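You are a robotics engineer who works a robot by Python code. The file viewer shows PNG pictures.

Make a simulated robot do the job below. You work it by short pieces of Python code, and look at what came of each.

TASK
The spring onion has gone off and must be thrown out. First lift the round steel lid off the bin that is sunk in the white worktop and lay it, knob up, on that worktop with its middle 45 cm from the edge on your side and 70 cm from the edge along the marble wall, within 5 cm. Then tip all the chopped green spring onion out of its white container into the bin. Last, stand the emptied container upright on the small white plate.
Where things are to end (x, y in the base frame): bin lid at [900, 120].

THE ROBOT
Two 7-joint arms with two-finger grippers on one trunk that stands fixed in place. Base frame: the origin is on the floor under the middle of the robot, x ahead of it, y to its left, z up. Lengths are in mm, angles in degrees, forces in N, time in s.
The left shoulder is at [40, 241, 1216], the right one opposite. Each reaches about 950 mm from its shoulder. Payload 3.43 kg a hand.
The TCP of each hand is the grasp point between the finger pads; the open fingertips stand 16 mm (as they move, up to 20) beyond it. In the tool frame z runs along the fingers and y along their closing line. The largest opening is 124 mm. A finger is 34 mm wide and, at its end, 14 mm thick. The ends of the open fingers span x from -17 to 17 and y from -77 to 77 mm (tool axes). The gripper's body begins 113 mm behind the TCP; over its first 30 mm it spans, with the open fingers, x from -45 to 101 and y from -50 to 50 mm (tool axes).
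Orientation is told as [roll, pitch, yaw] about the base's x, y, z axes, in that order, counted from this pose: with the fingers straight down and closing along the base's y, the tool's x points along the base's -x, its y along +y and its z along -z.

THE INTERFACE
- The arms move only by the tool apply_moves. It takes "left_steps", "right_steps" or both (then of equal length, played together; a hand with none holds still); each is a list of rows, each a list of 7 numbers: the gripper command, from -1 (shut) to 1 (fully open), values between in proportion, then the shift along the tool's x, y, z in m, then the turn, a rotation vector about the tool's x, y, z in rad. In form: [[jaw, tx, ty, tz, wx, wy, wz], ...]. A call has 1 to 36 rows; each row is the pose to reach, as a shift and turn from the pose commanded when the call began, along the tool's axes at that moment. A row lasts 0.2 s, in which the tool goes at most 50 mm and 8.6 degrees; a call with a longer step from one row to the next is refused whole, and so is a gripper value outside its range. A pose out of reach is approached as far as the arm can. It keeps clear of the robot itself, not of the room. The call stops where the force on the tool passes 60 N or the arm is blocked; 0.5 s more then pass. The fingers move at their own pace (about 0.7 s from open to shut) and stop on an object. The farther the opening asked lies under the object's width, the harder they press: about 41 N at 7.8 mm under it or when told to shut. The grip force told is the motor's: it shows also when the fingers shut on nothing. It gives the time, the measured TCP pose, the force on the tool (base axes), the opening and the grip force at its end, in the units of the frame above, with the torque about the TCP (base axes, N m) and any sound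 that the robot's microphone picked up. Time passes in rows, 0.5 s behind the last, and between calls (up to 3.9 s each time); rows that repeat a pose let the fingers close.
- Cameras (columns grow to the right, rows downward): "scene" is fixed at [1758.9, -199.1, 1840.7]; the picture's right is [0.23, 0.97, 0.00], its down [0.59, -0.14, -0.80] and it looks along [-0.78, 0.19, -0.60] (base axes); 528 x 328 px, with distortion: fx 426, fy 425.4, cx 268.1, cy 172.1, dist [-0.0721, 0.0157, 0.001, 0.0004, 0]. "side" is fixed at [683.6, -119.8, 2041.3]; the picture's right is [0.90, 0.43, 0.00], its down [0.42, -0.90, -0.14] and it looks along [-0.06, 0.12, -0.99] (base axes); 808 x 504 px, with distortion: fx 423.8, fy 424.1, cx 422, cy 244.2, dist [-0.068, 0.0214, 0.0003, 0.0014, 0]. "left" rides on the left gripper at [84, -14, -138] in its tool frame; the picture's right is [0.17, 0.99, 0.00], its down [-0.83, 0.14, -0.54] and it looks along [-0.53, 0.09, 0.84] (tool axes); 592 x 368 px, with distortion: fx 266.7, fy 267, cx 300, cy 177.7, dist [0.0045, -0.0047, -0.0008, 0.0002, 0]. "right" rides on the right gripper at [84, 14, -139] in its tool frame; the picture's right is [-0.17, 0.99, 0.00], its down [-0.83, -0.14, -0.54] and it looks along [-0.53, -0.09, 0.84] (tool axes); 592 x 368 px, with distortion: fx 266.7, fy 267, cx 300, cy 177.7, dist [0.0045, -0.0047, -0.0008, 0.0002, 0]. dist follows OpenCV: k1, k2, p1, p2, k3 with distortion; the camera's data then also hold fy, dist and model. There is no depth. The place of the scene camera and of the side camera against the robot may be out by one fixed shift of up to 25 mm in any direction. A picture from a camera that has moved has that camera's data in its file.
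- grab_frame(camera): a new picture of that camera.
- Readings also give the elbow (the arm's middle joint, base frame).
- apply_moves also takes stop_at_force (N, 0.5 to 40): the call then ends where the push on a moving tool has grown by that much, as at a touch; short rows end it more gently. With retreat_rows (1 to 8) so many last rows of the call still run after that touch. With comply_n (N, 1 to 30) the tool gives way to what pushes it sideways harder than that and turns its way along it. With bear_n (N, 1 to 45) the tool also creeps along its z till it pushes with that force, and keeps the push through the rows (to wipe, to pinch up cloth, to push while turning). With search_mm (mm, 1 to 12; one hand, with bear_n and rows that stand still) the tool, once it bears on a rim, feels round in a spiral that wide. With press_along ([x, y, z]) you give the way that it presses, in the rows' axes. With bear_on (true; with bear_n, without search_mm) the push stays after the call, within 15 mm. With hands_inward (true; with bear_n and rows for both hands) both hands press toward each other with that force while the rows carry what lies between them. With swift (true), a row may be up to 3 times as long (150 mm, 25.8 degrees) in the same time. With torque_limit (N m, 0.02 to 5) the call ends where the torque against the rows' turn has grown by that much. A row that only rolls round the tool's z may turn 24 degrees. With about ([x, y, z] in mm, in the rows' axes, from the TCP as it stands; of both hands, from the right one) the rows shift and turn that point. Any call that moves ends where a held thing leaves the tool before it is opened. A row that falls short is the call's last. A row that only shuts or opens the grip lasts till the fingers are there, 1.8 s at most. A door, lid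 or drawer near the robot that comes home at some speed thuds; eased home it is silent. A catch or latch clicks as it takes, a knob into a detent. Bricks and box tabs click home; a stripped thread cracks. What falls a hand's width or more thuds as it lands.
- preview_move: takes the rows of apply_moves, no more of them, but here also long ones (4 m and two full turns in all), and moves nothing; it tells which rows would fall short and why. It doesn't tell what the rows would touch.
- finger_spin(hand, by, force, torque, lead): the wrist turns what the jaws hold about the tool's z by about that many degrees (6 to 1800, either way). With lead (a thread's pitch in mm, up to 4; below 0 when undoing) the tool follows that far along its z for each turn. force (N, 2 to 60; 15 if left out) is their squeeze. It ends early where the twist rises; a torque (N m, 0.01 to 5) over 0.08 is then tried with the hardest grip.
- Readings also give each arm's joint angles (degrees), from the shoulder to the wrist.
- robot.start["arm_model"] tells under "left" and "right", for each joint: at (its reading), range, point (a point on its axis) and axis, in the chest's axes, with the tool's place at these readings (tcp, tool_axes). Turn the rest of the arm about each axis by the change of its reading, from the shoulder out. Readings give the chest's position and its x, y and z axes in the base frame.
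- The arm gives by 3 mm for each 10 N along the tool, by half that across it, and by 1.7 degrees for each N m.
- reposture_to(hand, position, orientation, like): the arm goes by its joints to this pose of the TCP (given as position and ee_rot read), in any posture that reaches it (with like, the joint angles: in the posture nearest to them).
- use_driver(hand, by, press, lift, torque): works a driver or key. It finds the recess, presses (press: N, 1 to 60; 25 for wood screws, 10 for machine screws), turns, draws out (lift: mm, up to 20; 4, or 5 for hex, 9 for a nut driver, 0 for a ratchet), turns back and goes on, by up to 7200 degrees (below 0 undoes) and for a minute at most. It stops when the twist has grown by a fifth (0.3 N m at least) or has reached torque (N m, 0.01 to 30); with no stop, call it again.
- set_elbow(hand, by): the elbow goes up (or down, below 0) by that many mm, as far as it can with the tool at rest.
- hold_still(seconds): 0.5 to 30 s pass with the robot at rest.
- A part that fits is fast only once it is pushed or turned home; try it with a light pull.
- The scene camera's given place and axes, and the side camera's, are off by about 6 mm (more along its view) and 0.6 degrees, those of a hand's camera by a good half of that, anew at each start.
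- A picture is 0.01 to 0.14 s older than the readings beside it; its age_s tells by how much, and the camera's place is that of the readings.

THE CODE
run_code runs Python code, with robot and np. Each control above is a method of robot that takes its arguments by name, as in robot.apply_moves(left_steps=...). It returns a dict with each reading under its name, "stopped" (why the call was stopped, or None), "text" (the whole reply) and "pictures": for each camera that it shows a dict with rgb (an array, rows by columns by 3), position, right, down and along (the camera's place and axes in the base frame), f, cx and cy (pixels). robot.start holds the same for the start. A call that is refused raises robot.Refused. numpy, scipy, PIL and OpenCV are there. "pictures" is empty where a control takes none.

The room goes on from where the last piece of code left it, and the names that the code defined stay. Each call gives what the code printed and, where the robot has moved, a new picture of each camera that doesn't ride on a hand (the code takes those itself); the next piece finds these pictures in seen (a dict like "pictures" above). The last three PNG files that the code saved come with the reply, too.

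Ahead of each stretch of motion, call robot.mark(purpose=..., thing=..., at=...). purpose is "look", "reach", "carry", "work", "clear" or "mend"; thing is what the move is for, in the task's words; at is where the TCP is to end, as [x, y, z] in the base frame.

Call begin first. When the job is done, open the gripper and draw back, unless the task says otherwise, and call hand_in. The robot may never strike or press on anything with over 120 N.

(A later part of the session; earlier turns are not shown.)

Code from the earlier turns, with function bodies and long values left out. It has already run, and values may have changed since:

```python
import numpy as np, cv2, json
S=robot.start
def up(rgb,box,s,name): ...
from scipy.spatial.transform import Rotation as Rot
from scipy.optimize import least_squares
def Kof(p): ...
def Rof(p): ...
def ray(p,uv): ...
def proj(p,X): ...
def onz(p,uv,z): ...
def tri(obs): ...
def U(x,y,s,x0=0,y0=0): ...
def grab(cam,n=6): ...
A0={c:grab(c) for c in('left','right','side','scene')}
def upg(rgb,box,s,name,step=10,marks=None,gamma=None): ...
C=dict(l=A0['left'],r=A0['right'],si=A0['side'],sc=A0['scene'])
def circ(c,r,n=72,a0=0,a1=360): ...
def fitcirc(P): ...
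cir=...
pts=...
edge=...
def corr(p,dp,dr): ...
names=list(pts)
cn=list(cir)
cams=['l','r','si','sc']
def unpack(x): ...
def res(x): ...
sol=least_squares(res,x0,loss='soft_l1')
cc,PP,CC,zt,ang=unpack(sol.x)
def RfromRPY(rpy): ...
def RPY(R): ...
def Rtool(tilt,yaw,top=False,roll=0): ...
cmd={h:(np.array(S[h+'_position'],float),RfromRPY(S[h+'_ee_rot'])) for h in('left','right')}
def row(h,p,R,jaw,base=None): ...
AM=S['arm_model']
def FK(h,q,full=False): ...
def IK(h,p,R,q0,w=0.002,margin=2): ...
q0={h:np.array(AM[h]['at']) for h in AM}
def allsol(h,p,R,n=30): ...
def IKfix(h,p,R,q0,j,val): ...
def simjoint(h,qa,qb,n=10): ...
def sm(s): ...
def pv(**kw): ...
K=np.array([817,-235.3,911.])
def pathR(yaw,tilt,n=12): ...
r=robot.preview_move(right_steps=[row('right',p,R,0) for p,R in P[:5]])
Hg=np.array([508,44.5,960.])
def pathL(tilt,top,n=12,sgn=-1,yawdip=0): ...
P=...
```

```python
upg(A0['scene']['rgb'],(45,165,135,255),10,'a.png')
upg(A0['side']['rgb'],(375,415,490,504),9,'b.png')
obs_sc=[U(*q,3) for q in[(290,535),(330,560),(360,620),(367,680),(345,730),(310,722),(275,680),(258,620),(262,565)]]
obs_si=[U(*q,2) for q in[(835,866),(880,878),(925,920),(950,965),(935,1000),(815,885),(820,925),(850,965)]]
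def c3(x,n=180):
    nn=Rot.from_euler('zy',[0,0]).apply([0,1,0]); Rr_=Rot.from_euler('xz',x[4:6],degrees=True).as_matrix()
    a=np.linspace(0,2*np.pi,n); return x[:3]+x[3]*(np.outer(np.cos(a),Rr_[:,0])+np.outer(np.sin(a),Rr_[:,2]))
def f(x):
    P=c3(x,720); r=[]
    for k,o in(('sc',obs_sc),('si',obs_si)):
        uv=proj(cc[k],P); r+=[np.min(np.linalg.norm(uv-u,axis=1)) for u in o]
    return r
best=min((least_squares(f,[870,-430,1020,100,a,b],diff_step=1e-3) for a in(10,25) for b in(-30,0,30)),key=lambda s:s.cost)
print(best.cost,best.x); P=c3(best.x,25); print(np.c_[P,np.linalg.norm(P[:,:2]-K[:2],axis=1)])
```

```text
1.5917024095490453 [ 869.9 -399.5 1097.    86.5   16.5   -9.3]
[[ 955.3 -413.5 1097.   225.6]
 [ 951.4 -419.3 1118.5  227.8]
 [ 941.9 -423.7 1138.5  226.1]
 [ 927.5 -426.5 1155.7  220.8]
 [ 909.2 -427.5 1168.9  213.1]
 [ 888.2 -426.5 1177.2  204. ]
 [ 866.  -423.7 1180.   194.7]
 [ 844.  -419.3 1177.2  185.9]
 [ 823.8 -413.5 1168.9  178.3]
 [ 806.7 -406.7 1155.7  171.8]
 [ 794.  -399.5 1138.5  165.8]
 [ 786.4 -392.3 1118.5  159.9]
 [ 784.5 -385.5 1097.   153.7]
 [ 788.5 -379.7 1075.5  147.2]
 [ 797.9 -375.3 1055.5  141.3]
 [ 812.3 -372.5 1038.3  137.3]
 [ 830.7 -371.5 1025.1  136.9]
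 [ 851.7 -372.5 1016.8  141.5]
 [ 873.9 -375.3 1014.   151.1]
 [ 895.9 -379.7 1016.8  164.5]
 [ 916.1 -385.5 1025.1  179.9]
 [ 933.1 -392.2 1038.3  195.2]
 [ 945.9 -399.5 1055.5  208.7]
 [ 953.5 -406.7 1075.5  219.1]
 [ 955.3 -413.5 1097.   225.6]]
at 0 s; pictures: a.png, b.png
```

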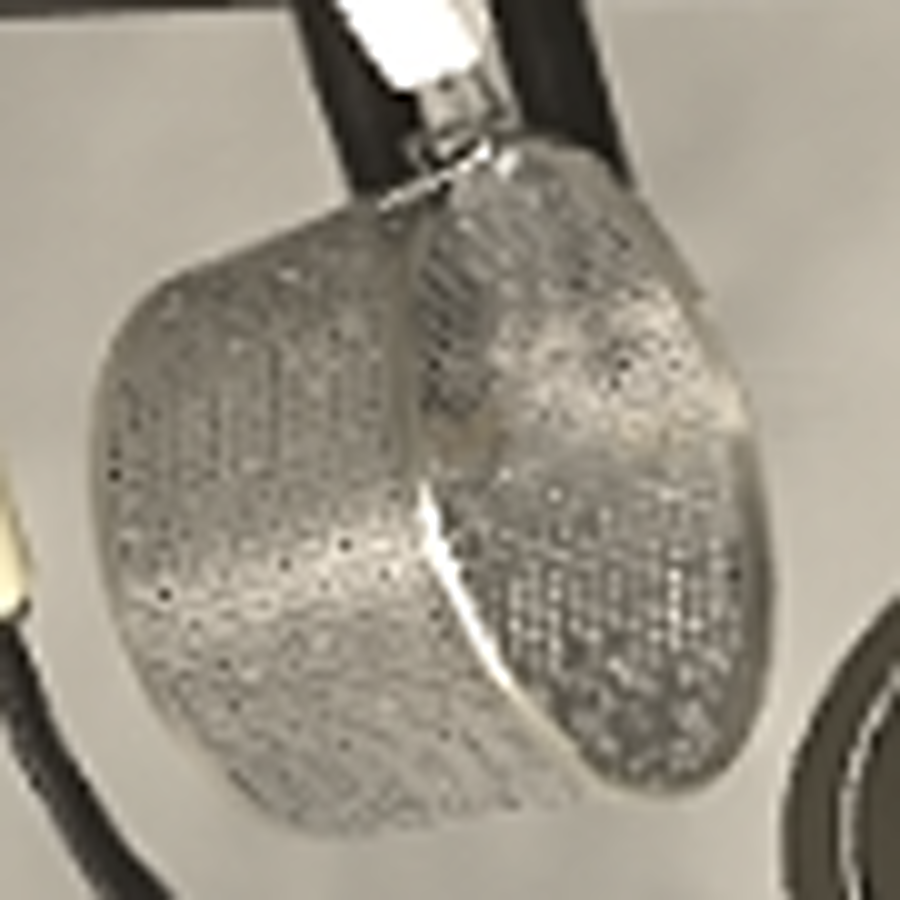

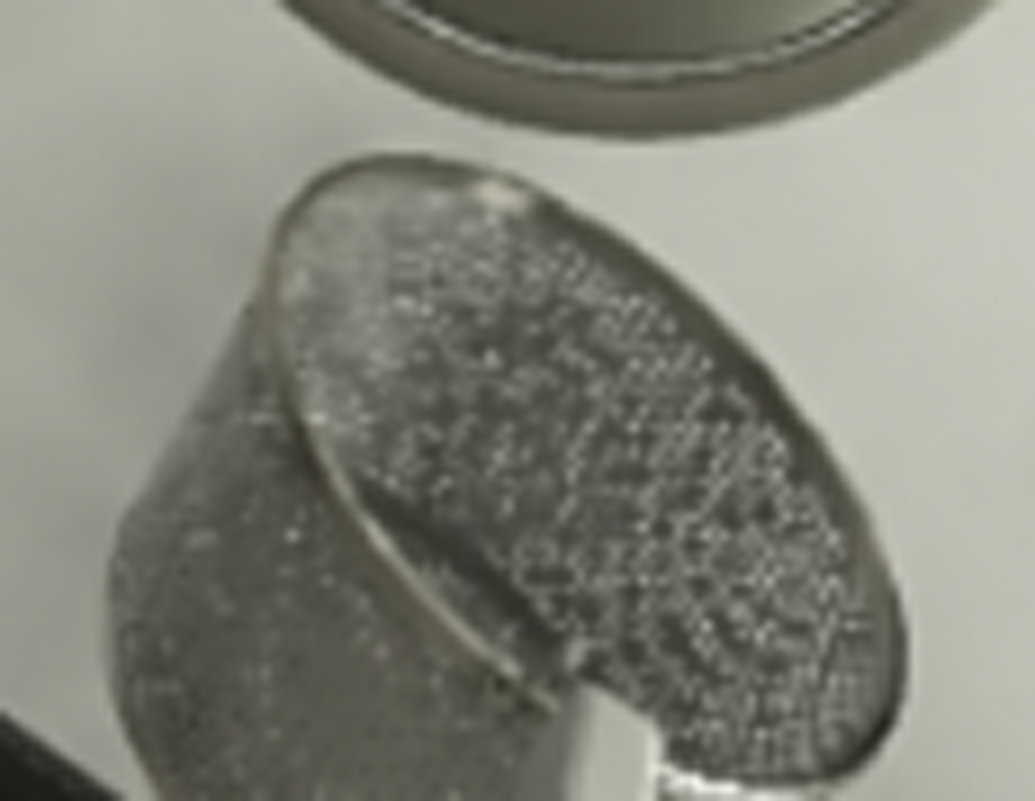

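```python
TL=76; YL=-8.2
RLg=Rtool(TL,YL,True)
pLpre=Hg+np.array([-5,1,62.])
qL,e=IKfix('left',pLpre,RLg,np.array([70,35,-95,135,20,-115,-50.]),2,-92);print(qL,e,FK('left',qL,True)[2][3])
lo,hi=np.array(AM['left']['range']).T
def bez(x,n=16):
    s=np.linspace(0,1,n+1)[:,None]; a=q0['left'];b=qL; c1=x[:7];c2=x[7:]
    return (1-s)**3*a+3*(1-s)**2*s*c1+3*(1-s)*s**2*c2+s**3*b
def cost(x):
    Q=bez(x); F=[FK('left',q,True) for q in Q]; P=np.array([f[0] for f in F]); W=np.array([f[2][5] for f in F]);E=np.array([f[2][3] for f in F])
    dR=[Rot.from_matrix(F[i+1][1]@F[i][1].T).as_rotvec() for i in range(len(F)-1)]
    return np.r_[np.diff(P,axis=0).ravel(),.5*np.diff(W,axis=0).ravel(),.4*np.diff(E,axis=0).ravel(),np.ravel(dR)*120,np.diff(Q,axis=0).ravel()*.7,
       np.maximum(0,Q-(hi-6)).ravel()*10,np.maximum(0,lo+6-Q).ravel()*10,np.maximum(0,1030-P[:,2])*3,np.maximum(0,E[:,2]-1420)]
x=np.r_[q0['left']+(qL-q0['left'])/3,q0['left']+(qL-q0['left'])*2/3]
s=least_squares(cost,x,max_nfev=40); Q=bez(s.x)
def ty(R):
    z=R[:,2]; return np.array([np.degrees(np.arccos(-z[2])),np.degrees(np.arctan2(z[1],z[0]))])
for q in Q:
    p,R,pp,_=FK('left',q,True); print(np.round(q),np.round(p),np.round(pp[5]),np.round(pp[3]),np.round(ty(R)))
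```

```text
[  61.5   31.8  -92.   138.2   26.2 -121.7  -52.9] 1.2928357582531981e-12 [ 328.1  407.3 1058.2]
[ 109.   41.  -64.  128. -108.  142. -137.] [ 303.  155. 1210.] [ 303.  155. 1455.] [ 313.  462. 1325.] [  0. -89.]
[ 112.   46.  -72.  127.  -97.  124. -127.] [ 321.  142. 1197.] [ 325.  172. 1440.] [ 291.  485. 1329.] [  7. -99.]
[ 115.   50.  -80.  127.  -88.  107. -119.] [ 335.  126. 1182.] [ 346.  191. 1418.] [ 272.  504. 1328.] [ 16. -99.]
[ 116.   54.  -87.  127.  -81.   91. -112.] [ 349.  107. 1167.] [ 364.  210. 1389.] [ 256.  519. 1323.] [ 25. -98.]
[ 117.   57.  -95.  128.  -74.   75. -106.] [ 363.   89. 1154.] [ 377.  227. 1356.] [ 244.  531. 1315.] [ 34. -96.]
[ 116.   59. -102.  129.  -67.   60. -101.] [ 377.   72. 1141.] [ 386.  241. 1318.] [ 236.  539. 1306.] [ 44. -93.]
[ 115.   60. -108.  130.  -61.   46.  -97.] [ 391.   58. 1129.] [ 389.  251. 1279.] [ 231.  545. 1296.] [ 52. -89.]
[ 114.   61. -113.  131.  -56.   32.  -93.] [ 406.   45. 1117.] [ 387.  256. 1241.] [ 230.  548. 1286.] [ 60. -85.]
[ 111.   61. -117.  132.  -50.   17.  -90.] [ 421.   35. 1106.] [ 380.  257. 1203.] [ 233.  548. 1275.] [ 67. -80.]
[ 108.   60. -120.  134.  -44.    2.  -86.] [ 436.   28. 1096.] [ 370.  252. 1169.] [ 240.  546. 1263.] [ 73. -73.]
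[ 103.   59. -121.  135.  -37.  -13.  -83.] [ 453.   24. 1085.] [ 357.  243. 1139.] [ 251.  540. 1250.] [ 77. -66.]
[  98.   56. -121.  136.  -30.  -28.  -80.] [ 469.   22. 1075.] [ 343.  229. 1113.] [ 266.  531. 1233.] [ 81. -59.]
[  93.   53. -119.  137.  -22.  -45.  -76.] [ 485.   23. 1064.] [ 327.  209. 1093.] [ 283.  518. 1211.] [ 83. -50.]
[  86.   49. -116.  138.  -12.  -62.  -72.] [ 498.   26. 1052.] [ 312.  183. 1077.] [ 300.  499. 1184.] [ 84. -40.]
[  79.   44. -110.  139.   -1.  -81.  -67.] [ 507.   31. 1040.] [ 295.  152. 1069.] [ 316.  475. 1149.] [ 83. -30.]
[  70.   38. -102.  139.   12. -100.  -60.] [ 509.   38. 1030.] [ 280.  116. 1069.] [ 327.  445. 1107.] [ 81. -19.]
[  61.   32.  -92.  138.   26. -122.  -53.] [ 503.   46. 1022.] [ 268.   79. 1081.] [ 328.  407. 1058.] [76. -8.]
at 0 s; pictures: none, as the robot has not moved
```

```python
xL=s.x.copy()
Q=bez(xL,32); PL=[FK('left',q) for q in Q[1:]]
dL=cmd['left'][0]-FK('left',q0['left'])[0]
print('plain',pv(left_steps=[row('left',p,R,0) for p,R in PL]+[row('left',Hg,RLg,0)]))
n=len(PL)
for dy in(-20,-10,0,10,20):
  for dt in(-20,-10,0,10,20):
    rows=[]
    for i,(p,R) in enumerate(PL):
        w=np.sin(np.pi*(i+1)/n)**2
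        z=R[:,2]; ax=np.cross([0,0,-1],z); ax/=np.linalg.norm(ax)
        R2=Rot.from_euler('z',dy*w,degrees=True).as_matrix()@Rot.from_rotvec(ax*np.radians(dt*w)).as_matrix()@R
        rows.append(row('left',p,R2,0))
    t=pv(left_steps=rows+[row('left',Hg,RLg,0)])
    print(dy,dt,t[:34].replace('left hand would fall short: ','') if 'short' not in t else t[28:36]+t[t.find('('):][:80])
```

```text
plain every row is in reach
-20 -20 every row is in reach
-20 -10 every row is in reach
-20 0 every row is in reach
-20 10 every row is in reach
-20 20 every row is in reach
-10 -20 every row is in reach
-10 -10 every row is in reach
-10 0 every row is in reach
-10 10 every row is in reach
-10 20 every row is in reach
0 -20 row 25, (row 25: joint 5 at its end (1 is at the shoulder); short by 4.0 mm and 2.0 degr
0 -10 every row is in reach
0 0 every row is in reach
0 10 every row is in reach
0 20 every row is in reach
10 -20 row 24, (row 24: joint 5 at its end (1 is at the shoulder); short by 8.0 mm and 5.0 degr
10 -10 row 24, (row 24: joint 5 at its end (1 is at the shoulder); short by 6.0 mm and 3.0 degr
10 0 row 25, (row 25: joint 5 at its end (1 is at the shoulder); short by 6.0 mm and 3.0 degr
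10 10 every row is in reach
10 20 every row is in reach
20 -20 row 22, (row 22: joint 4, 5 at its end (1 is at the shoulder); short by 7.0 mm and 4.0 d
20 -10 row 17, (row 17: joint 4 at its end (1 is at the shoulder); short by 3.0 mm and 2.0 degr
20 0 row 15, (row 15: joint 4 at its end (1 is at the shoulder); short by 4.0 mm and 3.0 degr
20 10 row 14, (row 14: joint 4 at its end (1 is at the shoulder); short by 4.0 mm and 3.0 degr
20 20 row 14, (row 14: joint 4 at its end (1 is at the shoulder); short by 10.0 mm and 6.0 deg
at 0 s; pictures: scene, side
```

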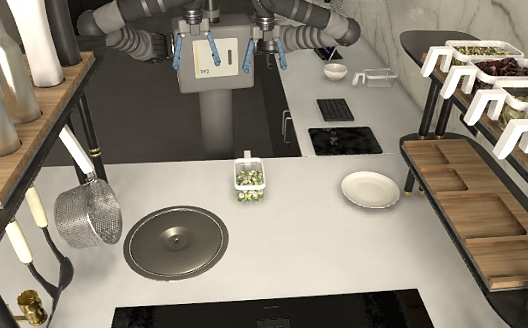

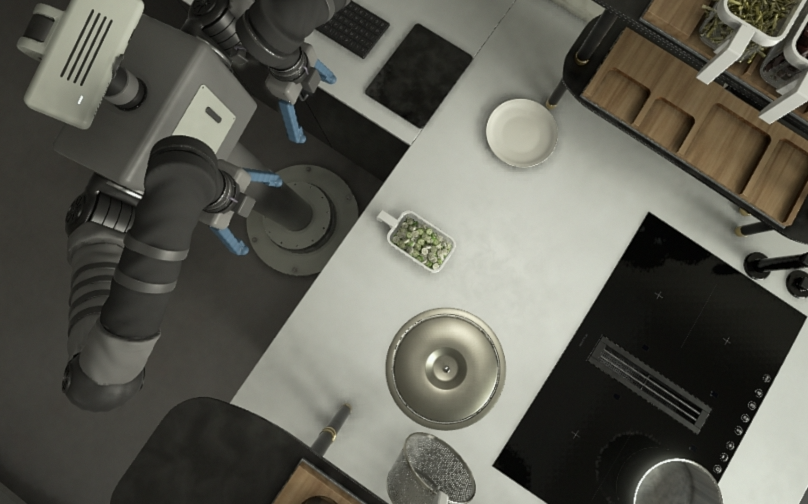

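```python
def retime(fn,n,ease=.25,m=300):
    ss=np.linspace(0,1,m); F=[fn(s) for s in ss]
    d=np.array([0]+[max(np.linalg.norm(F[i+1][0]-F[i][0])/50,np.degrees(Rot.from_matrix(F[i+1][1]@F[i][1].T).magnitude())/8.6) for i in range(m-1)]).cumsum()
    t=(np.arange(n)+.5)/n; v=np.minimum(1,np.minimum(t+.3/n,1-t+.3/n)/ease) if ease else np.ones(n); u=np.cumsum(v)/v.sum()
    return [fn(float(np.interp(x*d[-1],d,ss))) for x in u], d[-1]*v.max()/v.sum()
def bezq(x,s):
    a=q0['left'];b=qL; return (1-s)**3*a+3*(1-s)**2*s*x[:7]+3*(1-s)*s**2*x[7:]+s**3*b
def fL(dy,dt):
    def fn(s):
        p,R=FK('left',bezq(xL,s)); w=np.sin(np.pi*s)**2
        z=R[:,2]; ax=np.cross([0,0,-1],z); ax/=np.linalg.norm(ax)+1e-9
        return p+dL*(1-s),Rot.from_euler('z',dy*w,degrees=True).as_matrix()@Rot.from_rotvec(ax*np.radians(dt*w)).as_matrix()@R
    return fn
tail=[(Hg,RLg),(np.array([520,200,1010.]),Rtool(TL,-8,True)),(np.array([720,-180,1010.]),Rtool(TL,-30,True)),(np.array([720,-180,1010.]),Rtool(80,-30,True,-85)),(np.array([720,-180,1010.]),Rtool(80,-30,True,-170)),(np.array([720,-180,1010.]),Rtool(TL,-30,True,-60)),(np.array([625,405,990.]),Rtool(TL,10,True))]
for dy,dt in((0,0),(-5,0),(-5,5),(-10,0),(-10,10),(0,10),(-10,-10),(-15,0),(-20,0),(-20,20),(5,10),(-5,-5),(0,5),(-5,10)):
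    P,u=retime(fL(dy,dt),29,.12)
    t=pv(left_steps=[row('left',p,R,0) for p,R in P+tail]); print(dy,dt,round(u,2),t[:150])
```

```text
0 0 0.8 left hand would fall short: row 33, 34, 35, 36 (row 33: joint 2, 3, 5 at its end (1 is at the shoulder); short by 2.0 mm and 28.0 degrees; another pos
-5 0 0.81 left hand would fall short: row 33, 34, 35, 36 (row 33: joint 2, 3, 5 at its end (1 is at the shoulder); short by 2.0 mm and 28.0 degrees; another pos
-5 5 0.82 left hand would fall short: row 33, 34, 35, 36 (row 33: joint 2, 3, 5 at its end (1 is at the shoulder); short by 2.0 mm and 28.0 degrees; another pos
-10 0 0.82 left hand would fall short: row 33, 34, 35, 36 (row 33: joint 2, 3, 5 at its end (1 is at the shoulder); short by 2.0 mm and 28.0 degrees; another pos
-10 10 0.84 left hand would fall short: row 33, 34, 35, 36 (row 33: joint 2, 3, 5 at its end (1 is at the shoulder); short by 2.0 mm and 28.0 degrees; another pos
0 10 0.82 left hand would fall short: row 33, 34, 35, 36 (row 33: joint 2, 3, 5 at its end (1 is at the shoulder); short by 2.0 mm and 28.0 degrees; another pos
-10 -10 0.8 left hand would fall short: row 33, 34, 35, 36 (row 33: joint 2, 3, 5 at its end (1 is at the shoulder); short by 2.0 mm and 28.0 degrees; another pos
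-15 0 0.83 left hand would fall short: row 33, 34, 35, 36 (row 33: joint 2, 3, 5 at its end (1 is at the shoulder); short by 2.0 mm and 28.0 degrees; another pos
-20 0 0.84 left hand would fall short: row 33, 34, 35, 36 (row 33: joint 2, 3, 5 at its end (1 is at the shoulder); short by 2.0 mm and 28.0 degrees; another pos
-20 20 0.89 left hand would fall short: row 33, 34, 35, 36 (row 33: joint 2, 3, 5 at its end (1 is at the shoulder); short by 2.0 mm and 28.0 degrees; another pos
5 10 0.81 left hand would fall short: row 33, 34, 35, 36 (row 33: joint 2, 3, 5 at its end (1 is at the shoulder); short by 2.0 mm and 28.0 degrees; another pos
-5 -5 0.8 left hand would fall short: row 33, 34, 35, 36 (row 33: joint 2, 3, 5 at its end (1 is at the shoulder); short by 2.0 mm and 28.0 degrees; another pos
0 5 0.81 left hand would fall short: row 33, 34, 35, 36 (row 33: joint 2, 3, 5 at its end (1 is at the shoulder); short by 2.0 mm and 28.0 degrees; another pos
-5 10 0.83 left hand would fall short: row 33, 34, 35, 36 (row 33: joint 2, 3, 5 at its end (1 is at the shoulder); short by 2.0 mm and 28.0 degrees; another pos
at 0 s; pictures: scene, side
```

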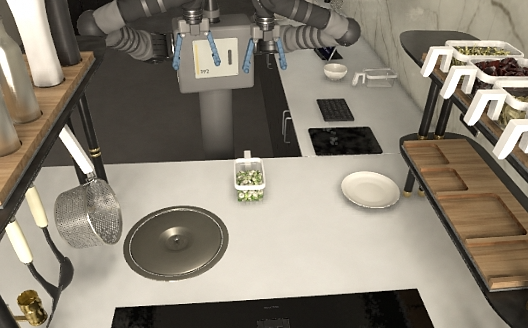

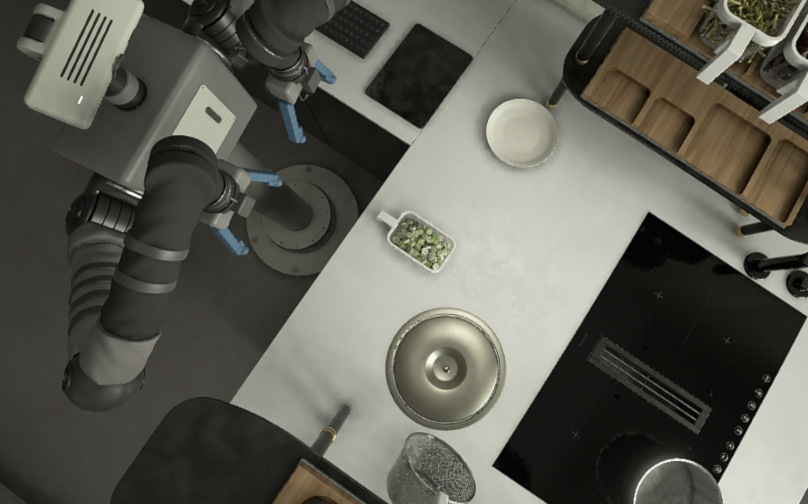

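```python
last=S
def base(h): return np.array(last[h+'_position'],float),RfromRPY(last[h+'_ee_rot'])
def rows_of(h,P,jaw):
    b=base(h); J=np.broadcast_to(jaw,len(P)); return [row(h,p,R,j,b) for (p,R),j in zip(P,J)]
def show(r):
    print('t',r['t'],'stopped',r['stopped'])
    for h in('left','right'):
        R=RfromRPY(r[h+'_ee_rot'])
        print(h,r[h+'_position'],'tilt,yaw',ty(R),'F',r[h+'_force'],'T',r[h+'_wrist_torque'],'w',r[h+'_gripper_width'],r[h+'_grip_force'],'\n   q',r[h+'_joint angles'],'el',r[h+'_elbow'])
    for l in r['text'].split('\n'):
        if not l.startswith(('left_','right_','chest','t:')): print('  >',l)
def go(**kw):
    global last
    r=robot.apply_moves(**kw); last=r; show(r); return r
JW=lambda w: w/62.-1
TR=63; YR=22
RRg=Rtool(TR,YR,True); pRpre=K-RRg[:,2]*55+[0,0,22]
def fR(s):
    pa=cmd['right'][0]
    return pa+(pRpre-pa)*s+np.array([0,0,45])*np.sin(np.pi*s)*s, Rtool(TR*s,1.7+(YR-1.7)*s,False,roll=180*s)
N=29
PR,u=retime(fR,N,.15); print(u)
sX=0.40
f0=fL(0,0)
PLs,u=retime(lambda s:f0(s*sX),20,.3); print(u)
PLs=[f0(0)]*(N-20)+PLs
jr=np.interp(np.arange(N),[4,20],[1,JW(38)]); jl=np.interp(np.arange(N),[9,24],[1,JW(56)])
RS=rows_of('right',PR,jr); LS=rows_of('left',PLs,jl)
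print(pv(left_steps=LS,right_steps=RS))
print(pRpre,PLs[-1][0],bezq(xL,sX))
simjoint('left',bezq(xL,sX),qL)
```

```text
0.8094609395055903
0.5560685052780613
every row is in reach
[ 771.6 -253.7  958. ] [ 397.    52.9 1123.8] [ 114.9   60.8 -109.7  130.3  -59.    40.2  -95. ]
0.0 tcp [ 397.    52.3 1124.3] wr [ 388.6  253.6 1263.8] el [ 230.3  546.6 1292.1] z [ 0. -8. -6.] off 0
0.1 tcp [ 406.4    9.2 1142.4] wr [ 387.   233.1 1239.9] el [ 250.8  535.6 1280.2] z [ 1. -9. -4.] off 48
0.2 tcp [ 421.8  -22.2 1160. ] wr [ 382.7  213.  1216.2] el [ 270.1  524.  1264.9] z [  2. -10.  -2.] off 86
0.3 tcp [ 443.   -41.1 1172.2] wr [ 375.5  193.5 1193.2] el [ 287.6  511.5 1246.4] z [  3. -10.  -1.] off 115
0.4 tcp [ 467.8  -48.1 1174.8] wr [ 365.8  174.6 1171.3] el [ 302.9  498.4 1225. ] z [ 4. -9.  0.] off 131
0.5 tcp [ 492.6  -44.8 1165.6] wr [ 353.6  156.4 1150.9] el [ 315.5  484.7 1201.1] z [ 6. -8.  1.] off 135
0.6 tcp [ 512.9  -33.3 1145.1] wr [ 339.3  139.1 1132.3] el [ 325.   470.3 1175. ] z [ 7. -7.  1.] off 126
0.7 tcp [ 525.1  -16.  1115.8] wr [ 323.2  122.7 1115.8] el [ 331.3  455.3 1147.2] z [ 8. -6. -0.] off 105
0.8 tcp [ 527.2    4.5 1082.3] wr [ 305.6  107.2 1101.8] el [ 334.   439.8 1118.1] z [ 9. -4. -1.] off 73
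0.9 tcp [ 519.1   25.8 1049.5] wr [ 287.    92.8 1090.2] el [ 332.9  423.8 1088.3] z [ 9. -3. -2.] off 37
1.0 tcp [ 503.    45.5 1022. ] wr [ 267.7   79.4 1081.3] el [ 328.1  407.3 1058.2] z [10. -1. -2.] off 0
at 0 s; pictures: scene, side
```

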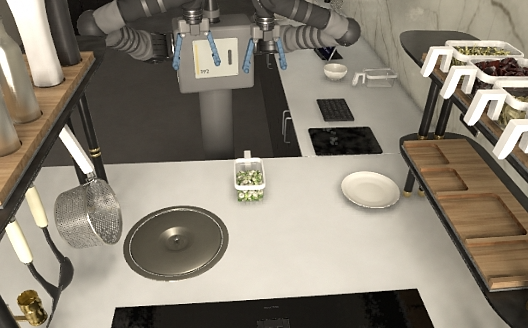

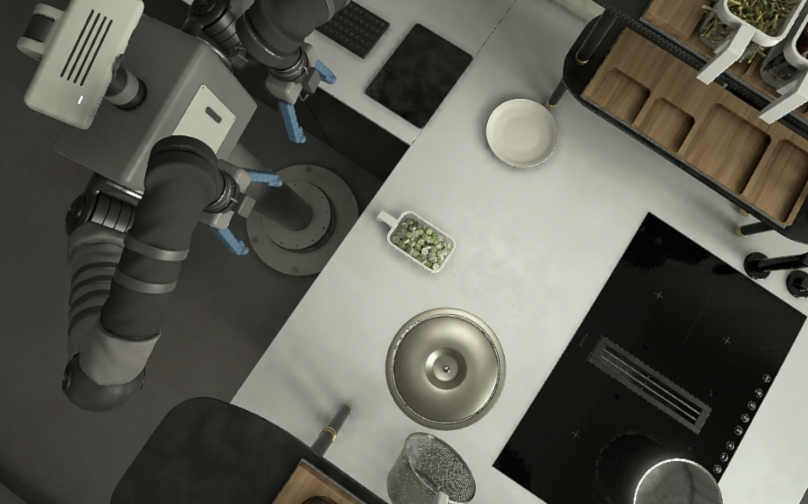

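```python
robot.mark(purpose='reach',thing='bin lid',at=[float(v) for v in np.round(pRpre)])
r=go(left_steps=LS,right_steps=RS)
B={c:grab(c,4) for c in('left','right')}
upg(B['right']['rgb'],(0,0,592,368),2.5,'r.png',marks=proj(B['right'],[K]))
upg(B['left']['rgb'],(0,0,592,368),2,'l.png')
```

```text
t 6.3 stopped None
left [394.7, 50.7, 1125.4] tilt,yaw [ 55.3 -87.7] F [0.0, 0.2, -0.1] T [-0.02, -0.02, 0.02] w 56.0 0.0 
   q [50.0, 45.0, -31.2, 130.3, -105.8, 88.9, -87.6] el [264.5, 489.5, 1063.9]
right [771.6, -250.6, 958.0] tilt,yaw [63.1 21.9] F [-0.2, 0.5, 0.0] T [0.01, -0.01, 0.04] w 37.3 0.1 
   q [47.7, 42.4, -46.6, 85.3, -142.2, 41.3, 0.9] el [262.8, -466.9, 1041.0]
  > left joints allow a turn about the tool's z of: [80.0, -300.0]
  > right joints allow a turn about the tool's z of: [210.0, -240.0]
at 6 s; pictures: scene, side, r.png, l.png
```

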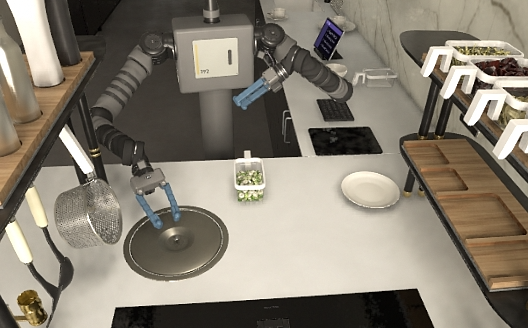

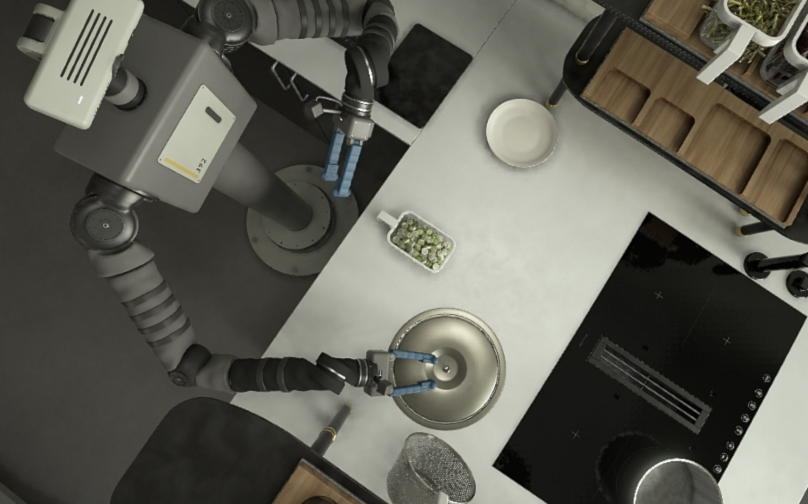

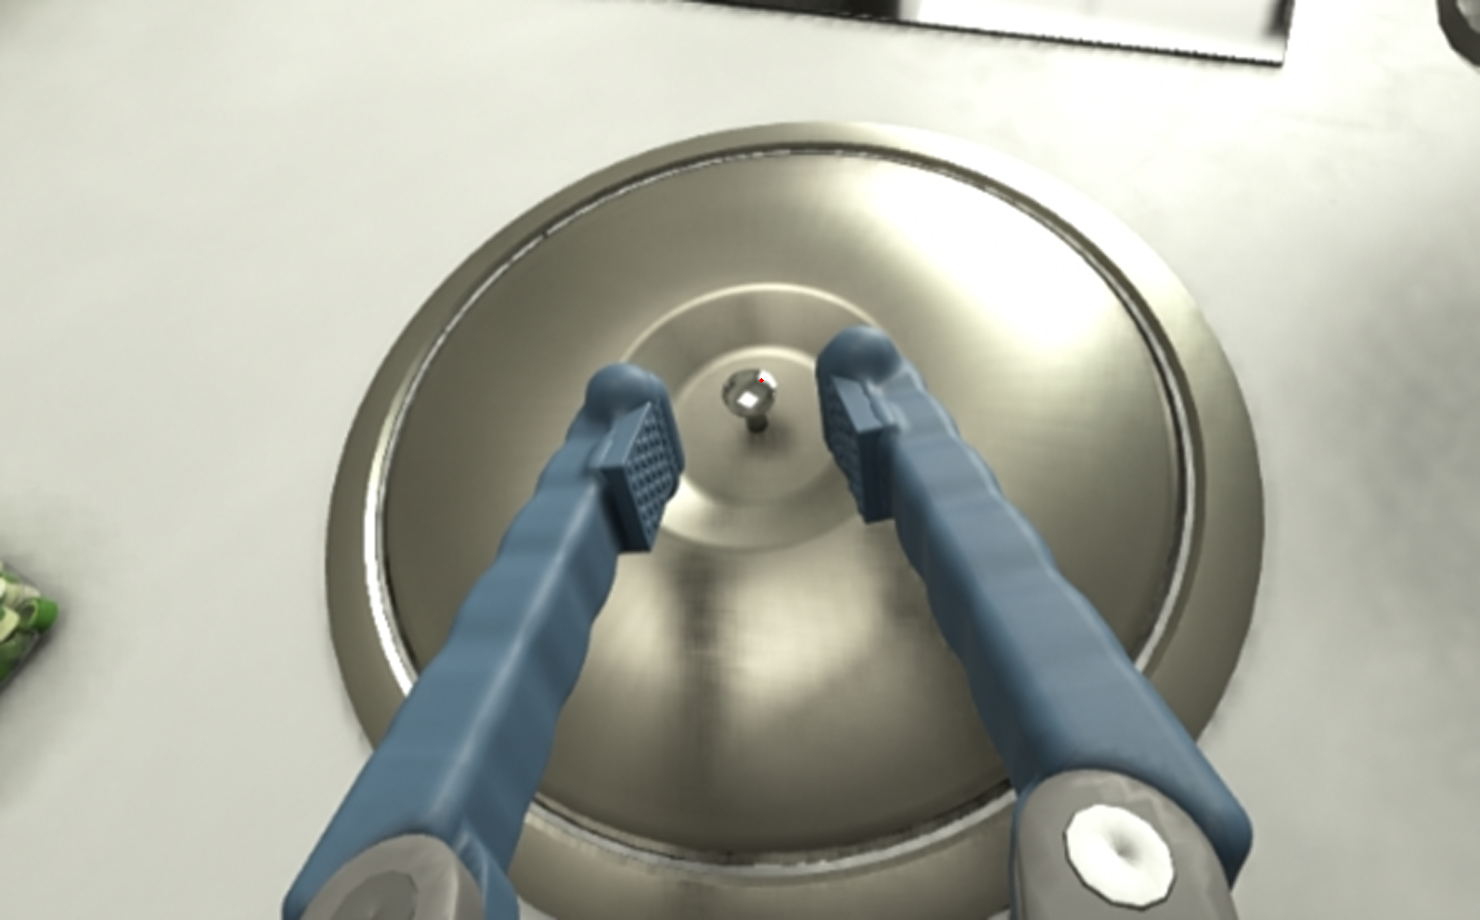

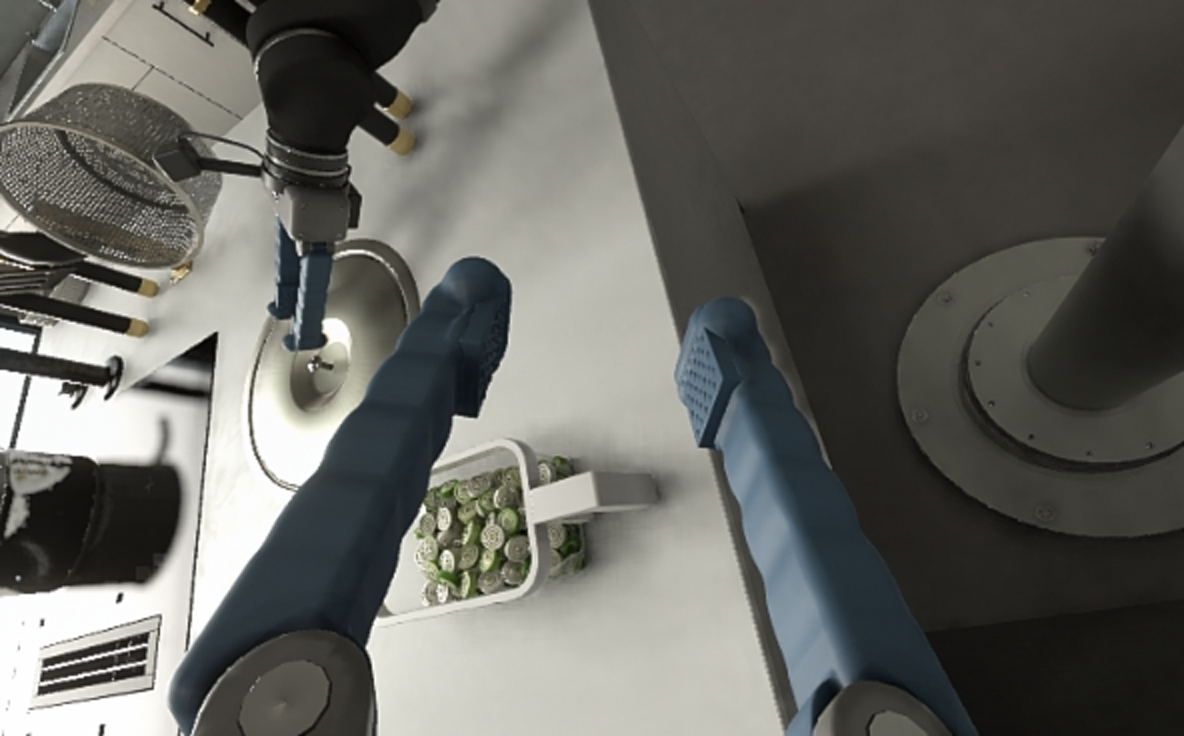

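```python
def tooloff(k,h):
    Rt=RfromRPY(S[h+'_ee_rot']); i=cams.index(k)
    return Rt.T@sol.x[6*i:6*i+3],Rt.T@sol.x[6*i+3:6*i+6]
def handcam(p,h,r=None):
    r=r or last; Rt=RfromRPY(r[h+'_ee_rot']); dp,dr=tooloff(h[0],h); return corr(p,Rt@dp,Rt@dr)
last1=last
BR=handcam(B['right'],'right'); BL=handcam(B['left'],'left')
upg(B['right']['rgb'],(225,105,375,235),8,'r.png')
upg(B['left']['rgb'],(120,140,200,215),12,'l.png')
upg(B['left']['rgb'],(180,120,380,320),5,'l2.png')
print('knob on z911',onz(BR,U(750,394,2.5),911),onz(B['right'],U(750,394,2.5),911))
print('knob tri',tri([(BR,U(750,394,2.5)),(BL,U(315,364,2))]),tri([(BR,U(750,394,2.5)),(cc['l'],pts['knob']['l']),(cc['r'],pts['knob']['r']),(cc['sc'],pts['knob']['sc']),(cc['si'],pts['knob']['si']),(BL,U(315,364,2))]))
ql=np.array(last['left_joint angles'])
for j3 in(-92,-75,-60):
    qq,e=IKfix('left',pLpre,RLg,qL,2,j3);print(qq);simjoint('left',ql,qq,8)
```

```text
knob on z911 [ 809.9 -233.9  911. ] [ 810.8 -233.3  911. ]
knob tri (array([ 816.1, -230.5,  907.7]), [3.872249620323015, 3.8722496203227847]) (array([ 818.5, -234.6,  908. ]), [6.362965652473689, 2.9807005495028682, 2.523700335288904, 2.758540466114224, 2.1650489155167274, 4.791130028961275])
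[  61.5   31.8  -92.   138.2   26.2 -121.7  -52.9]
0.0 tcp [ 397.    51.8 1124.9] wr [ 388.7  252.9 1264.5] el [ 264.9  488.6 1062.4] z [ 0. -8. -6.] off 0
0.1 tcp [ 368.3  -14.8 1175.2] wr [ 385.5  220.4 1241.7] el [ 274.5  478.3 1060.4] z [ -1. -10.  -3.] off 88
0.2 tcp [ 354.5  -53.6 1234. ] wr [ 378.   189.8 1218.5] el [ 283.6  467.8 1058.8] z [ -1. -10.   1.] off 158
0.4 tcp [ 372.4  -68.4 1278.4] wr [ 366.5  161.9 1195.1] el [ 292.2  457.3 1057.6] z [ 0. -9.  3.] off 197
0.5 tcp [ 418.9  -69.  1285.5] wr [ 351.6  137.3 1171.6] el [ 300.3  446.9 1056.8] z [ 3. -8.  5.] off 202
0.6 tcp [ 472.9  -60.3 1245.3] wr [ 333.6  116.4 1148.3] el [ 307.9  436.7 1056.5] z [ 6. -7.  4.] off 181
0.8 tcp [ 510.1  -39.5 1169.1] wr [ 313.2   99.6 1125.3] el [ 315.1  426.6 1056.6] z [ 8. -6.  2.] off 142
0.9 tcp [ 518.3   -2.6 1084.7] wr [ 291.1   87.2 1102.9] el [ 321.8  416.8 1057.2] z [ 9. -4. -1.] off 74
1.0 tcp [ 503.    45.5 1022. ] wr [ 267.7   79.4 1081.3] el [ 328.1  407.3 1058.2] z [10. -1. -2.] off 0
[  43.7   30.   -75.   138.2   15.6 -113.6  -73.2]
0.0 tcp [ 397.    51.8 1124.9] wr [ 388.7  252.9 1264.5] el [ 264.9  488.6 1062.4] z [ 0. -8. -6.] off 0
0.1 tcp [ 373.3  -10.  1172.2] wr [ 386.1  225.8 1237.5] el [ 269.   477.8 1051.8] z [ -1. -10.  -3.] off 81
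0.2 tcp [ 363.7  -44.1 1230. ] wr [ 379.3  199.7 1211. ] el [ 272.2  466.8 1041.2] z [ -1. -10.   1.] off 146
0.4 tcp [ 382.5  -52.3 1276.5] wr [ 368.7  174.8 1185.6] el [ 274.7  455.6 1030.6] z [ 1. -9.  4.] off 184
0.5 tcp [ 427.6  -44.2 1289.2] wr [ 354.3  151.5 1161.4] el [ 276.4  444.2 1020.3] z [ 3. -8.  5.] off 193
0.6 tcp [ 480.6  -29.1 1256.8] wr [ 336.7  130.1 1138.6] el [ 277.3  432.8 1010. ] z [ 6. -6.  5.] off 176
0.8 tcp [ 517.9  -10.3 1185.7] wr [ 316.1  110.8 1117.6] el [ 277.5  421.2 1000.1] z [ 8. -5.  3.] off 141
0.9 tcp [ 524.7   14.3 1098.3] wr [ 293.    93.8 1098.4] el [277.  409.7 990.4] z [ 9. -3. -0.] off 77
1.0 tcp [ 503.    45.5 1022. ] wr [ 267.7   79.4 1081.3] el [275.8 398.1 980.9] z [10. -1. -2.] off 0
[  27.8   24.1  -60.   138.2    6.6 -104.1  -93. ]
0.0 tcp [ 397.    51.8 1124.9] wr [ 388.7  252.9 1264.5] el [ 264.9  488.6 1062.4] z [ 0. -8. -6.] off 0
0.1 tcp [ 375.4   -7.8 1170. ] wr [ 386.4  228.6 1233.6] el [ 265.4  474.8 1042.8] z [ -0. -10.  -3.] off 78
0.2 tcp [ 367.2  -39.  1227.2] wr [ 379.7  204.6 1204.1] el [ 263.8  460.5 1023.1] z [ -1. -10.   1.] off 140
0.4 tcp [ 385.6  -42.6 1275.3] wr [ 368.9  181.1 1176.7] el [ 260.3  445.7 1003.8] z [ 1. -9.  4.] off 178
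0.5 tcp [ 428.9  -27.9 1292.2] wr [ 354.4  158.4 1151.6] el [254.9 430.5 984.9] z [ 3. -8.  6.] off 188
0.6 tcp [ 481.1   -7.  1265.2] wr [ 336.5  136.7 1129.3] el [247.6 414.8 966.7] z [ 6. -6.  6.] off 174
0.8 tcp [ 519.5   12.2 1197.9] wr [ 315.8  116.2 1110. ] el [238.6 398.9 949.3] z [ 8. -4.  4.] off 143
0.9 tcp [ 527.5   28.7 1108.6] wr [ 292.7   97.1 1093.9] el [227.8 382.6 932.9] z [10. -3.  1.] off 81
1.0 tcp [ 503.    45.5 1022. ] wr [ 267.7   79.4 1081.3] el [215.4 366.1 917.6] z [10. -1. -2.] off 0
at 6 s; pictures: r.png, l.png, l2.png
```

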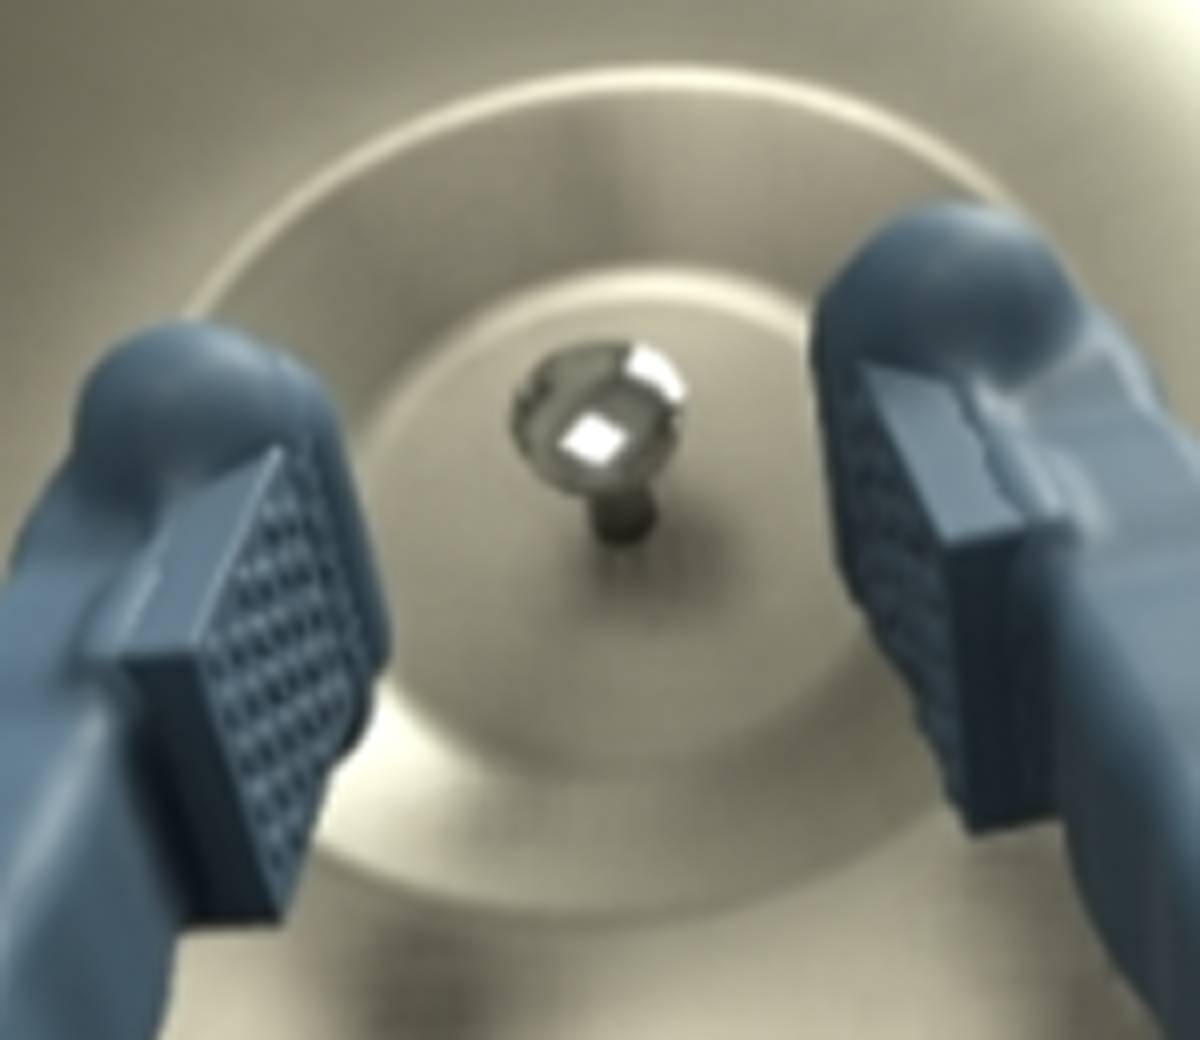

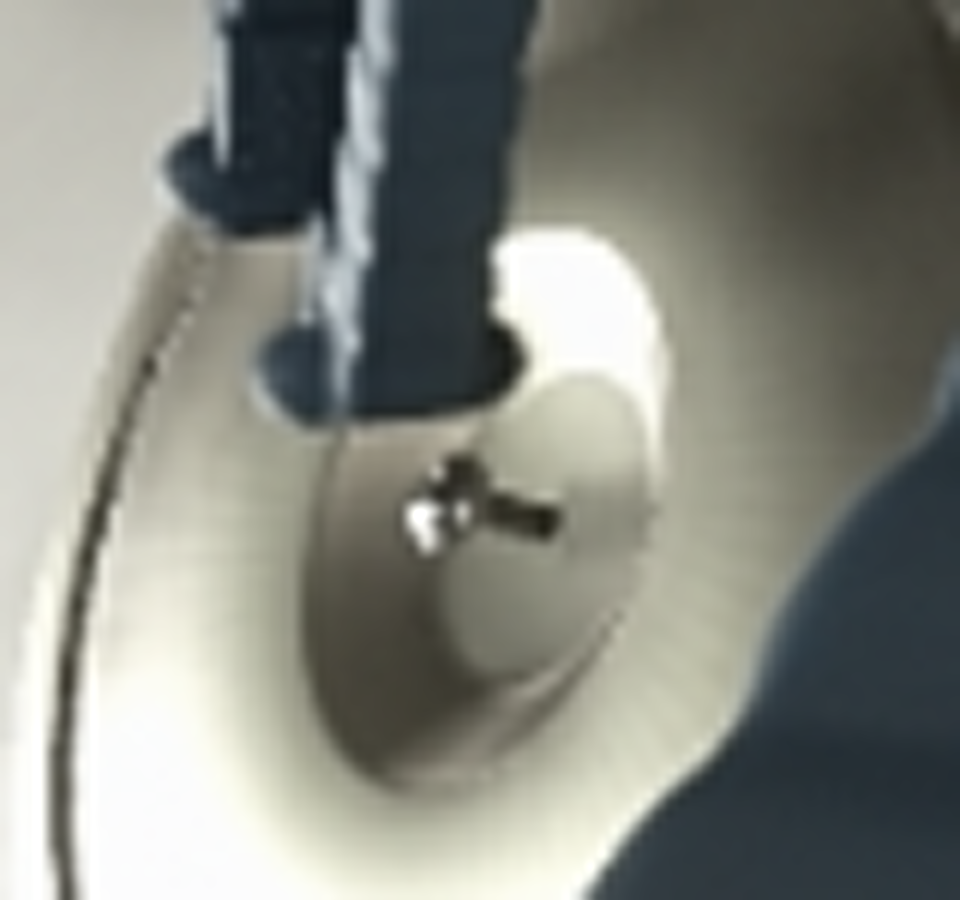

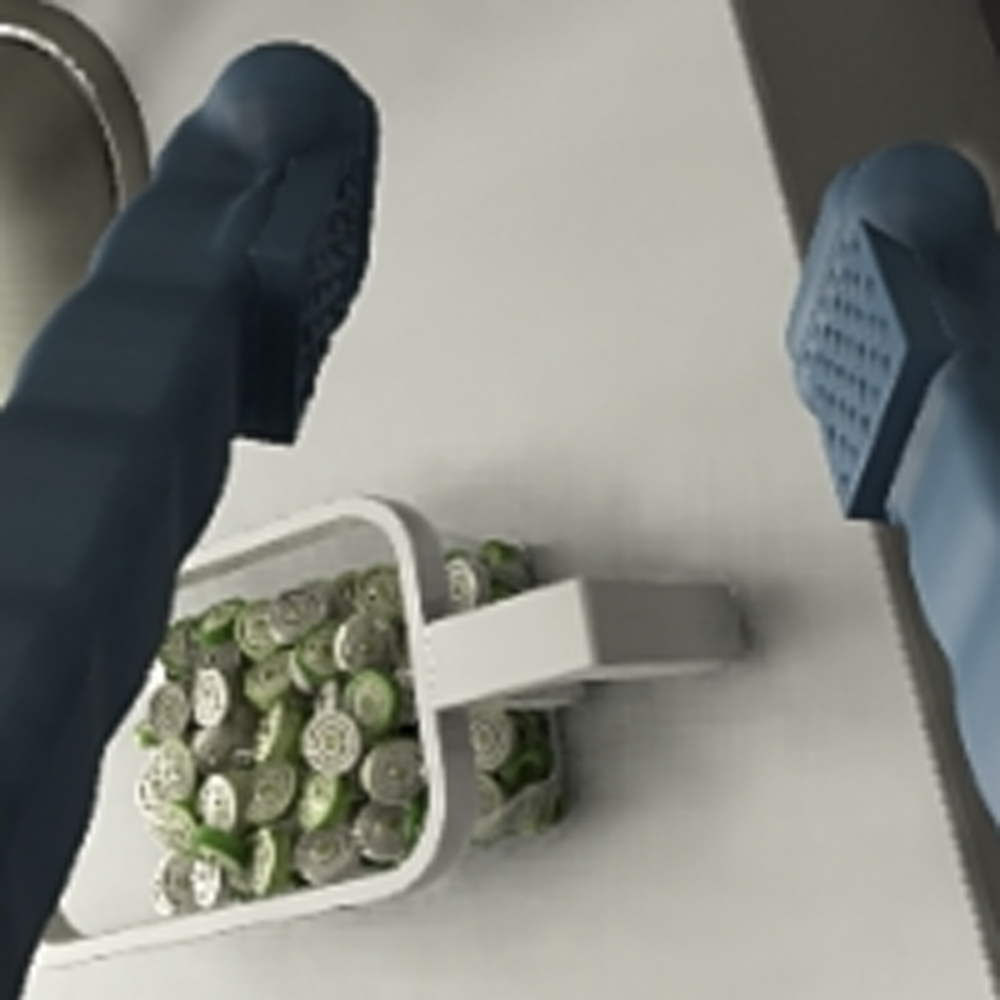

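```python
C.update(r2=B['right'],l2=B['left'])
TRm=dict(l=RfromRPY(S['left_ee_rot']),r=RfromRPY(S['right_ee_rot']),l2=RfromRPY(last1['left_ee_rot']),r2=RfromRPY(last1['right_ee_rot']))
u8=lambda x,y:U(x,y,8,225,105); u12=lambda x,y:U(x,y,12,120,140); u5=lambda x,y:U(x,y,5,180,120)
pts['knob'].update(r2=u8(597,415),l2=u12(445,503))
pts['stem'].update(r2=u8(622,517),l2=u12(548,520))
pts['hobR'].update(r2=U(1283,66,2.5),l2=U(216,331,2))
pts['h1']['l2']=u5(582,578);pts['h2']['l2']=u5(595,665);pts['h3']['l2']=u5(425,625);pts['h4']['l2']=u5(437,710)
cir['ring']['r2']=[U(*q,2.5) for q in[(325,560),(830,122),(1264,530),(372,745),(1213,735)]]
cir['rtop']['r2']=[u8(*q) for q in[(660,70),(300,185),(950,160),(600,922),(400,885)]]
cir['rtop']['l2']=[u12(*q) for q in[(305,600),(400,792),(570,232),(670,370)]]
cir['rbot']['r2']=[u8(*q) for q in[(650,292),(600,768),(430,718),(800,690),(470,340)]]
edge['l2']=[U(586,0,2),U(670,300,2),U(785,730,2)]
def unpack(x):
    cc={}
    for k in C:
        if k in('si','sc'):
            i=cams.index(k); cc[k]=corr(C[k],x[6*i:6*i+3]+x[24:27],x[6*i+3:6*i+6])
        else:
            i=cams.index(k[0]); T=TRm[k]@TRm[k[0]].T; cc[k]=corr(C[k],T@x[6*i:6*i+3],T@x[6*i+3:6*i+6])
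    n=27; PP={m:x[n+3*i:n+3*i+3] for i,m in enumerate(names)}; n+=3*len(names)
    CC={m:x[n+4*i:n+4*i+4] for i,m in enumerate(cn)}; return cc,PP,CC,x[-2],x[-1]
sol=least_squares(res,sol.x,loss='soft_l1')
cc,PP,CC,zt,ang=unpack(sol.x)
np.set_printoptions(precision=2,suppress=True)
print(sol.cost,len(sol.fun));print(sol.x[:24].reshape(4,6),sol.x[24:27]);print(PP);print(CC,zt,ang)
for n in('knob','stem','h1','h2','h3','h4','hobR'): print(n,{k:np.round(proj(cc[k],PP[n])[0]-uv,1) for k,uv in pts[n].items()})
pR,RR=base('right')
def intool(cam,uv,y,h='right'):
    p,R=base(h); o,d=ray(cam,uv); o=R.T@(o-p); d=R.T@d; return o+d*(y-o[1])/d[1]
w=37.3/2
for n,uv,y in[('L near top',(195,652),-w),('L far top',(278,448),-w),('L near low',(280,922),-w),('R near top',(947,543),w),('R far top',(862,366),w),('R near low',(972,835),w)]:
    print(n,intool(cc['r2'],u8(*uv),y))
print('knob in tool',RR.T@(PP['knob']-pR))
print('lid edge',[np.linalg.norm(onz(cc['r2'],U(*q,2.5),903)[:2]-CC['ring'][:2]) for q in[(383,530),(810,152),(1178,480),(750,853),(365,530),(1193,480)]])
```

```text
56.902707048875044 247
[[-0.53  1.47 -4.62  0.07 -0.05  0.05]
 [-1.56  1.49 -2.28  0.12 -0.19  0.18]
 [-0.31  3.48 -1.47 -0.08 -0.35  0.32]
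 [ 0.01 -2.15  0.66  0.95  0.2  -0.17]] [ -3.74  11.64 -11.68]
{'knob': array([ 816.3 , -232.92,  907.75]), 'corner': array([467.64, 270.12, 897.92]), 'hobR': array([1028.21, -403.51,  899.5 ]), 'hobL': array([1145.98,  389.04,  897.54]), 'h1': array([489.2 ,  37.99, 970.61]), 'h2': array([492.2 ,  59.58, 970.7 ]), 'h3': array([535.6 ,  32.14, 971.73]), 'h4': array([538.83,  53.4 , 970.91]), 'stem': array([ 815.75, -233.05,  887.37]), 'kb1': array([231.3 , 446.64, 898.52]), 'kb2': array([250.28, 581.02, 904.07])}
{'ring': array([ 816.02, -232.98,  898.02,  158.34]), 'rtop': array([ 815.71, -232.27,  902.22,   54.59]), 'rbot': array([ 815.84, -233.01,  888.21,   32.49]), 'plate': array([733.38, 432.15, 915.93, 100.6 ])} 897.7893511540773 -8.147775066175972
knob {'l': array([0.1, 0.1]), 'r': array([ 0. , -0.1]), 'si': array([ 0.1, -0.4]), 'sc': array([-0.1, -2. ]), 'r2': array([ 0.1, -0.1]), 'l2': array([ 0.4, -0.4])}
stem {'l': array([0. , 0.4]), 'r': array([0.2, 0.1]), 'r2': array([0.1, 0. ]), 'l2': array([0.2, 0.1])}
h1 {'l': array([ 0.3, -0.3]), 'r': array([ 0.2, -0.2]), 'si': array([ 0.6, -0.8]), 'sc': array([-0.2,  0.2]), 'l2': array([-0.5, -0.6])}
h2 {'l': array([-0.1,  0.5]), 'r': array([0.1, 0. ]), 'si': array([-0.3,  0.2]), 'sc': array([-0.7,  0.2]), 'l2': array([0.3, 0.2])}
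h3 {'l': array([ 0.1, -0.2]), 'r': array([-0.3, -0. ]), 'si': array([ 0.1, -0.6]), 'l2': array([-0.2, -0. ])}
h4 {'l': array([-0.1,  0.2]), 'r': array([-0. , -0.2]), 'si': array([-0.2,  0.2]), 'l2': array([0. , 0.2])}
hobR {'l': array([-0.6,  0.7]), 'r': array([-0.3,  0.3]), 'si': array([-0.1,  0. ]), 'sc': array([0.4, 0.3]), 'r2': array([-0.2,  0.1]), 'l2': array([ 0.3, -0.3])}
L near top [ 14.52 -18.65 -28.19]
L far top [ 10.62 -18.65   4.4 ]
L near low [ -7.54 -18.65 -28.71]
R near top [  84.89   18.65 -136.67]
R far top [  84.82   18.65 -136.5 ]
R near low [  84.83   18.65 -136.67]
knob in tool [-23.06   0.21  65.6 ]
lid edge [np.float64(133.96425667634173), np.float64(130.7928290405286), np.float64(133.9886849289958), np.float64(135.33910961114998), np.float64(140.36638778479454), np.float64(137.94052913227495)]
at 6 s; pictures: none, as the robot has not moved
```

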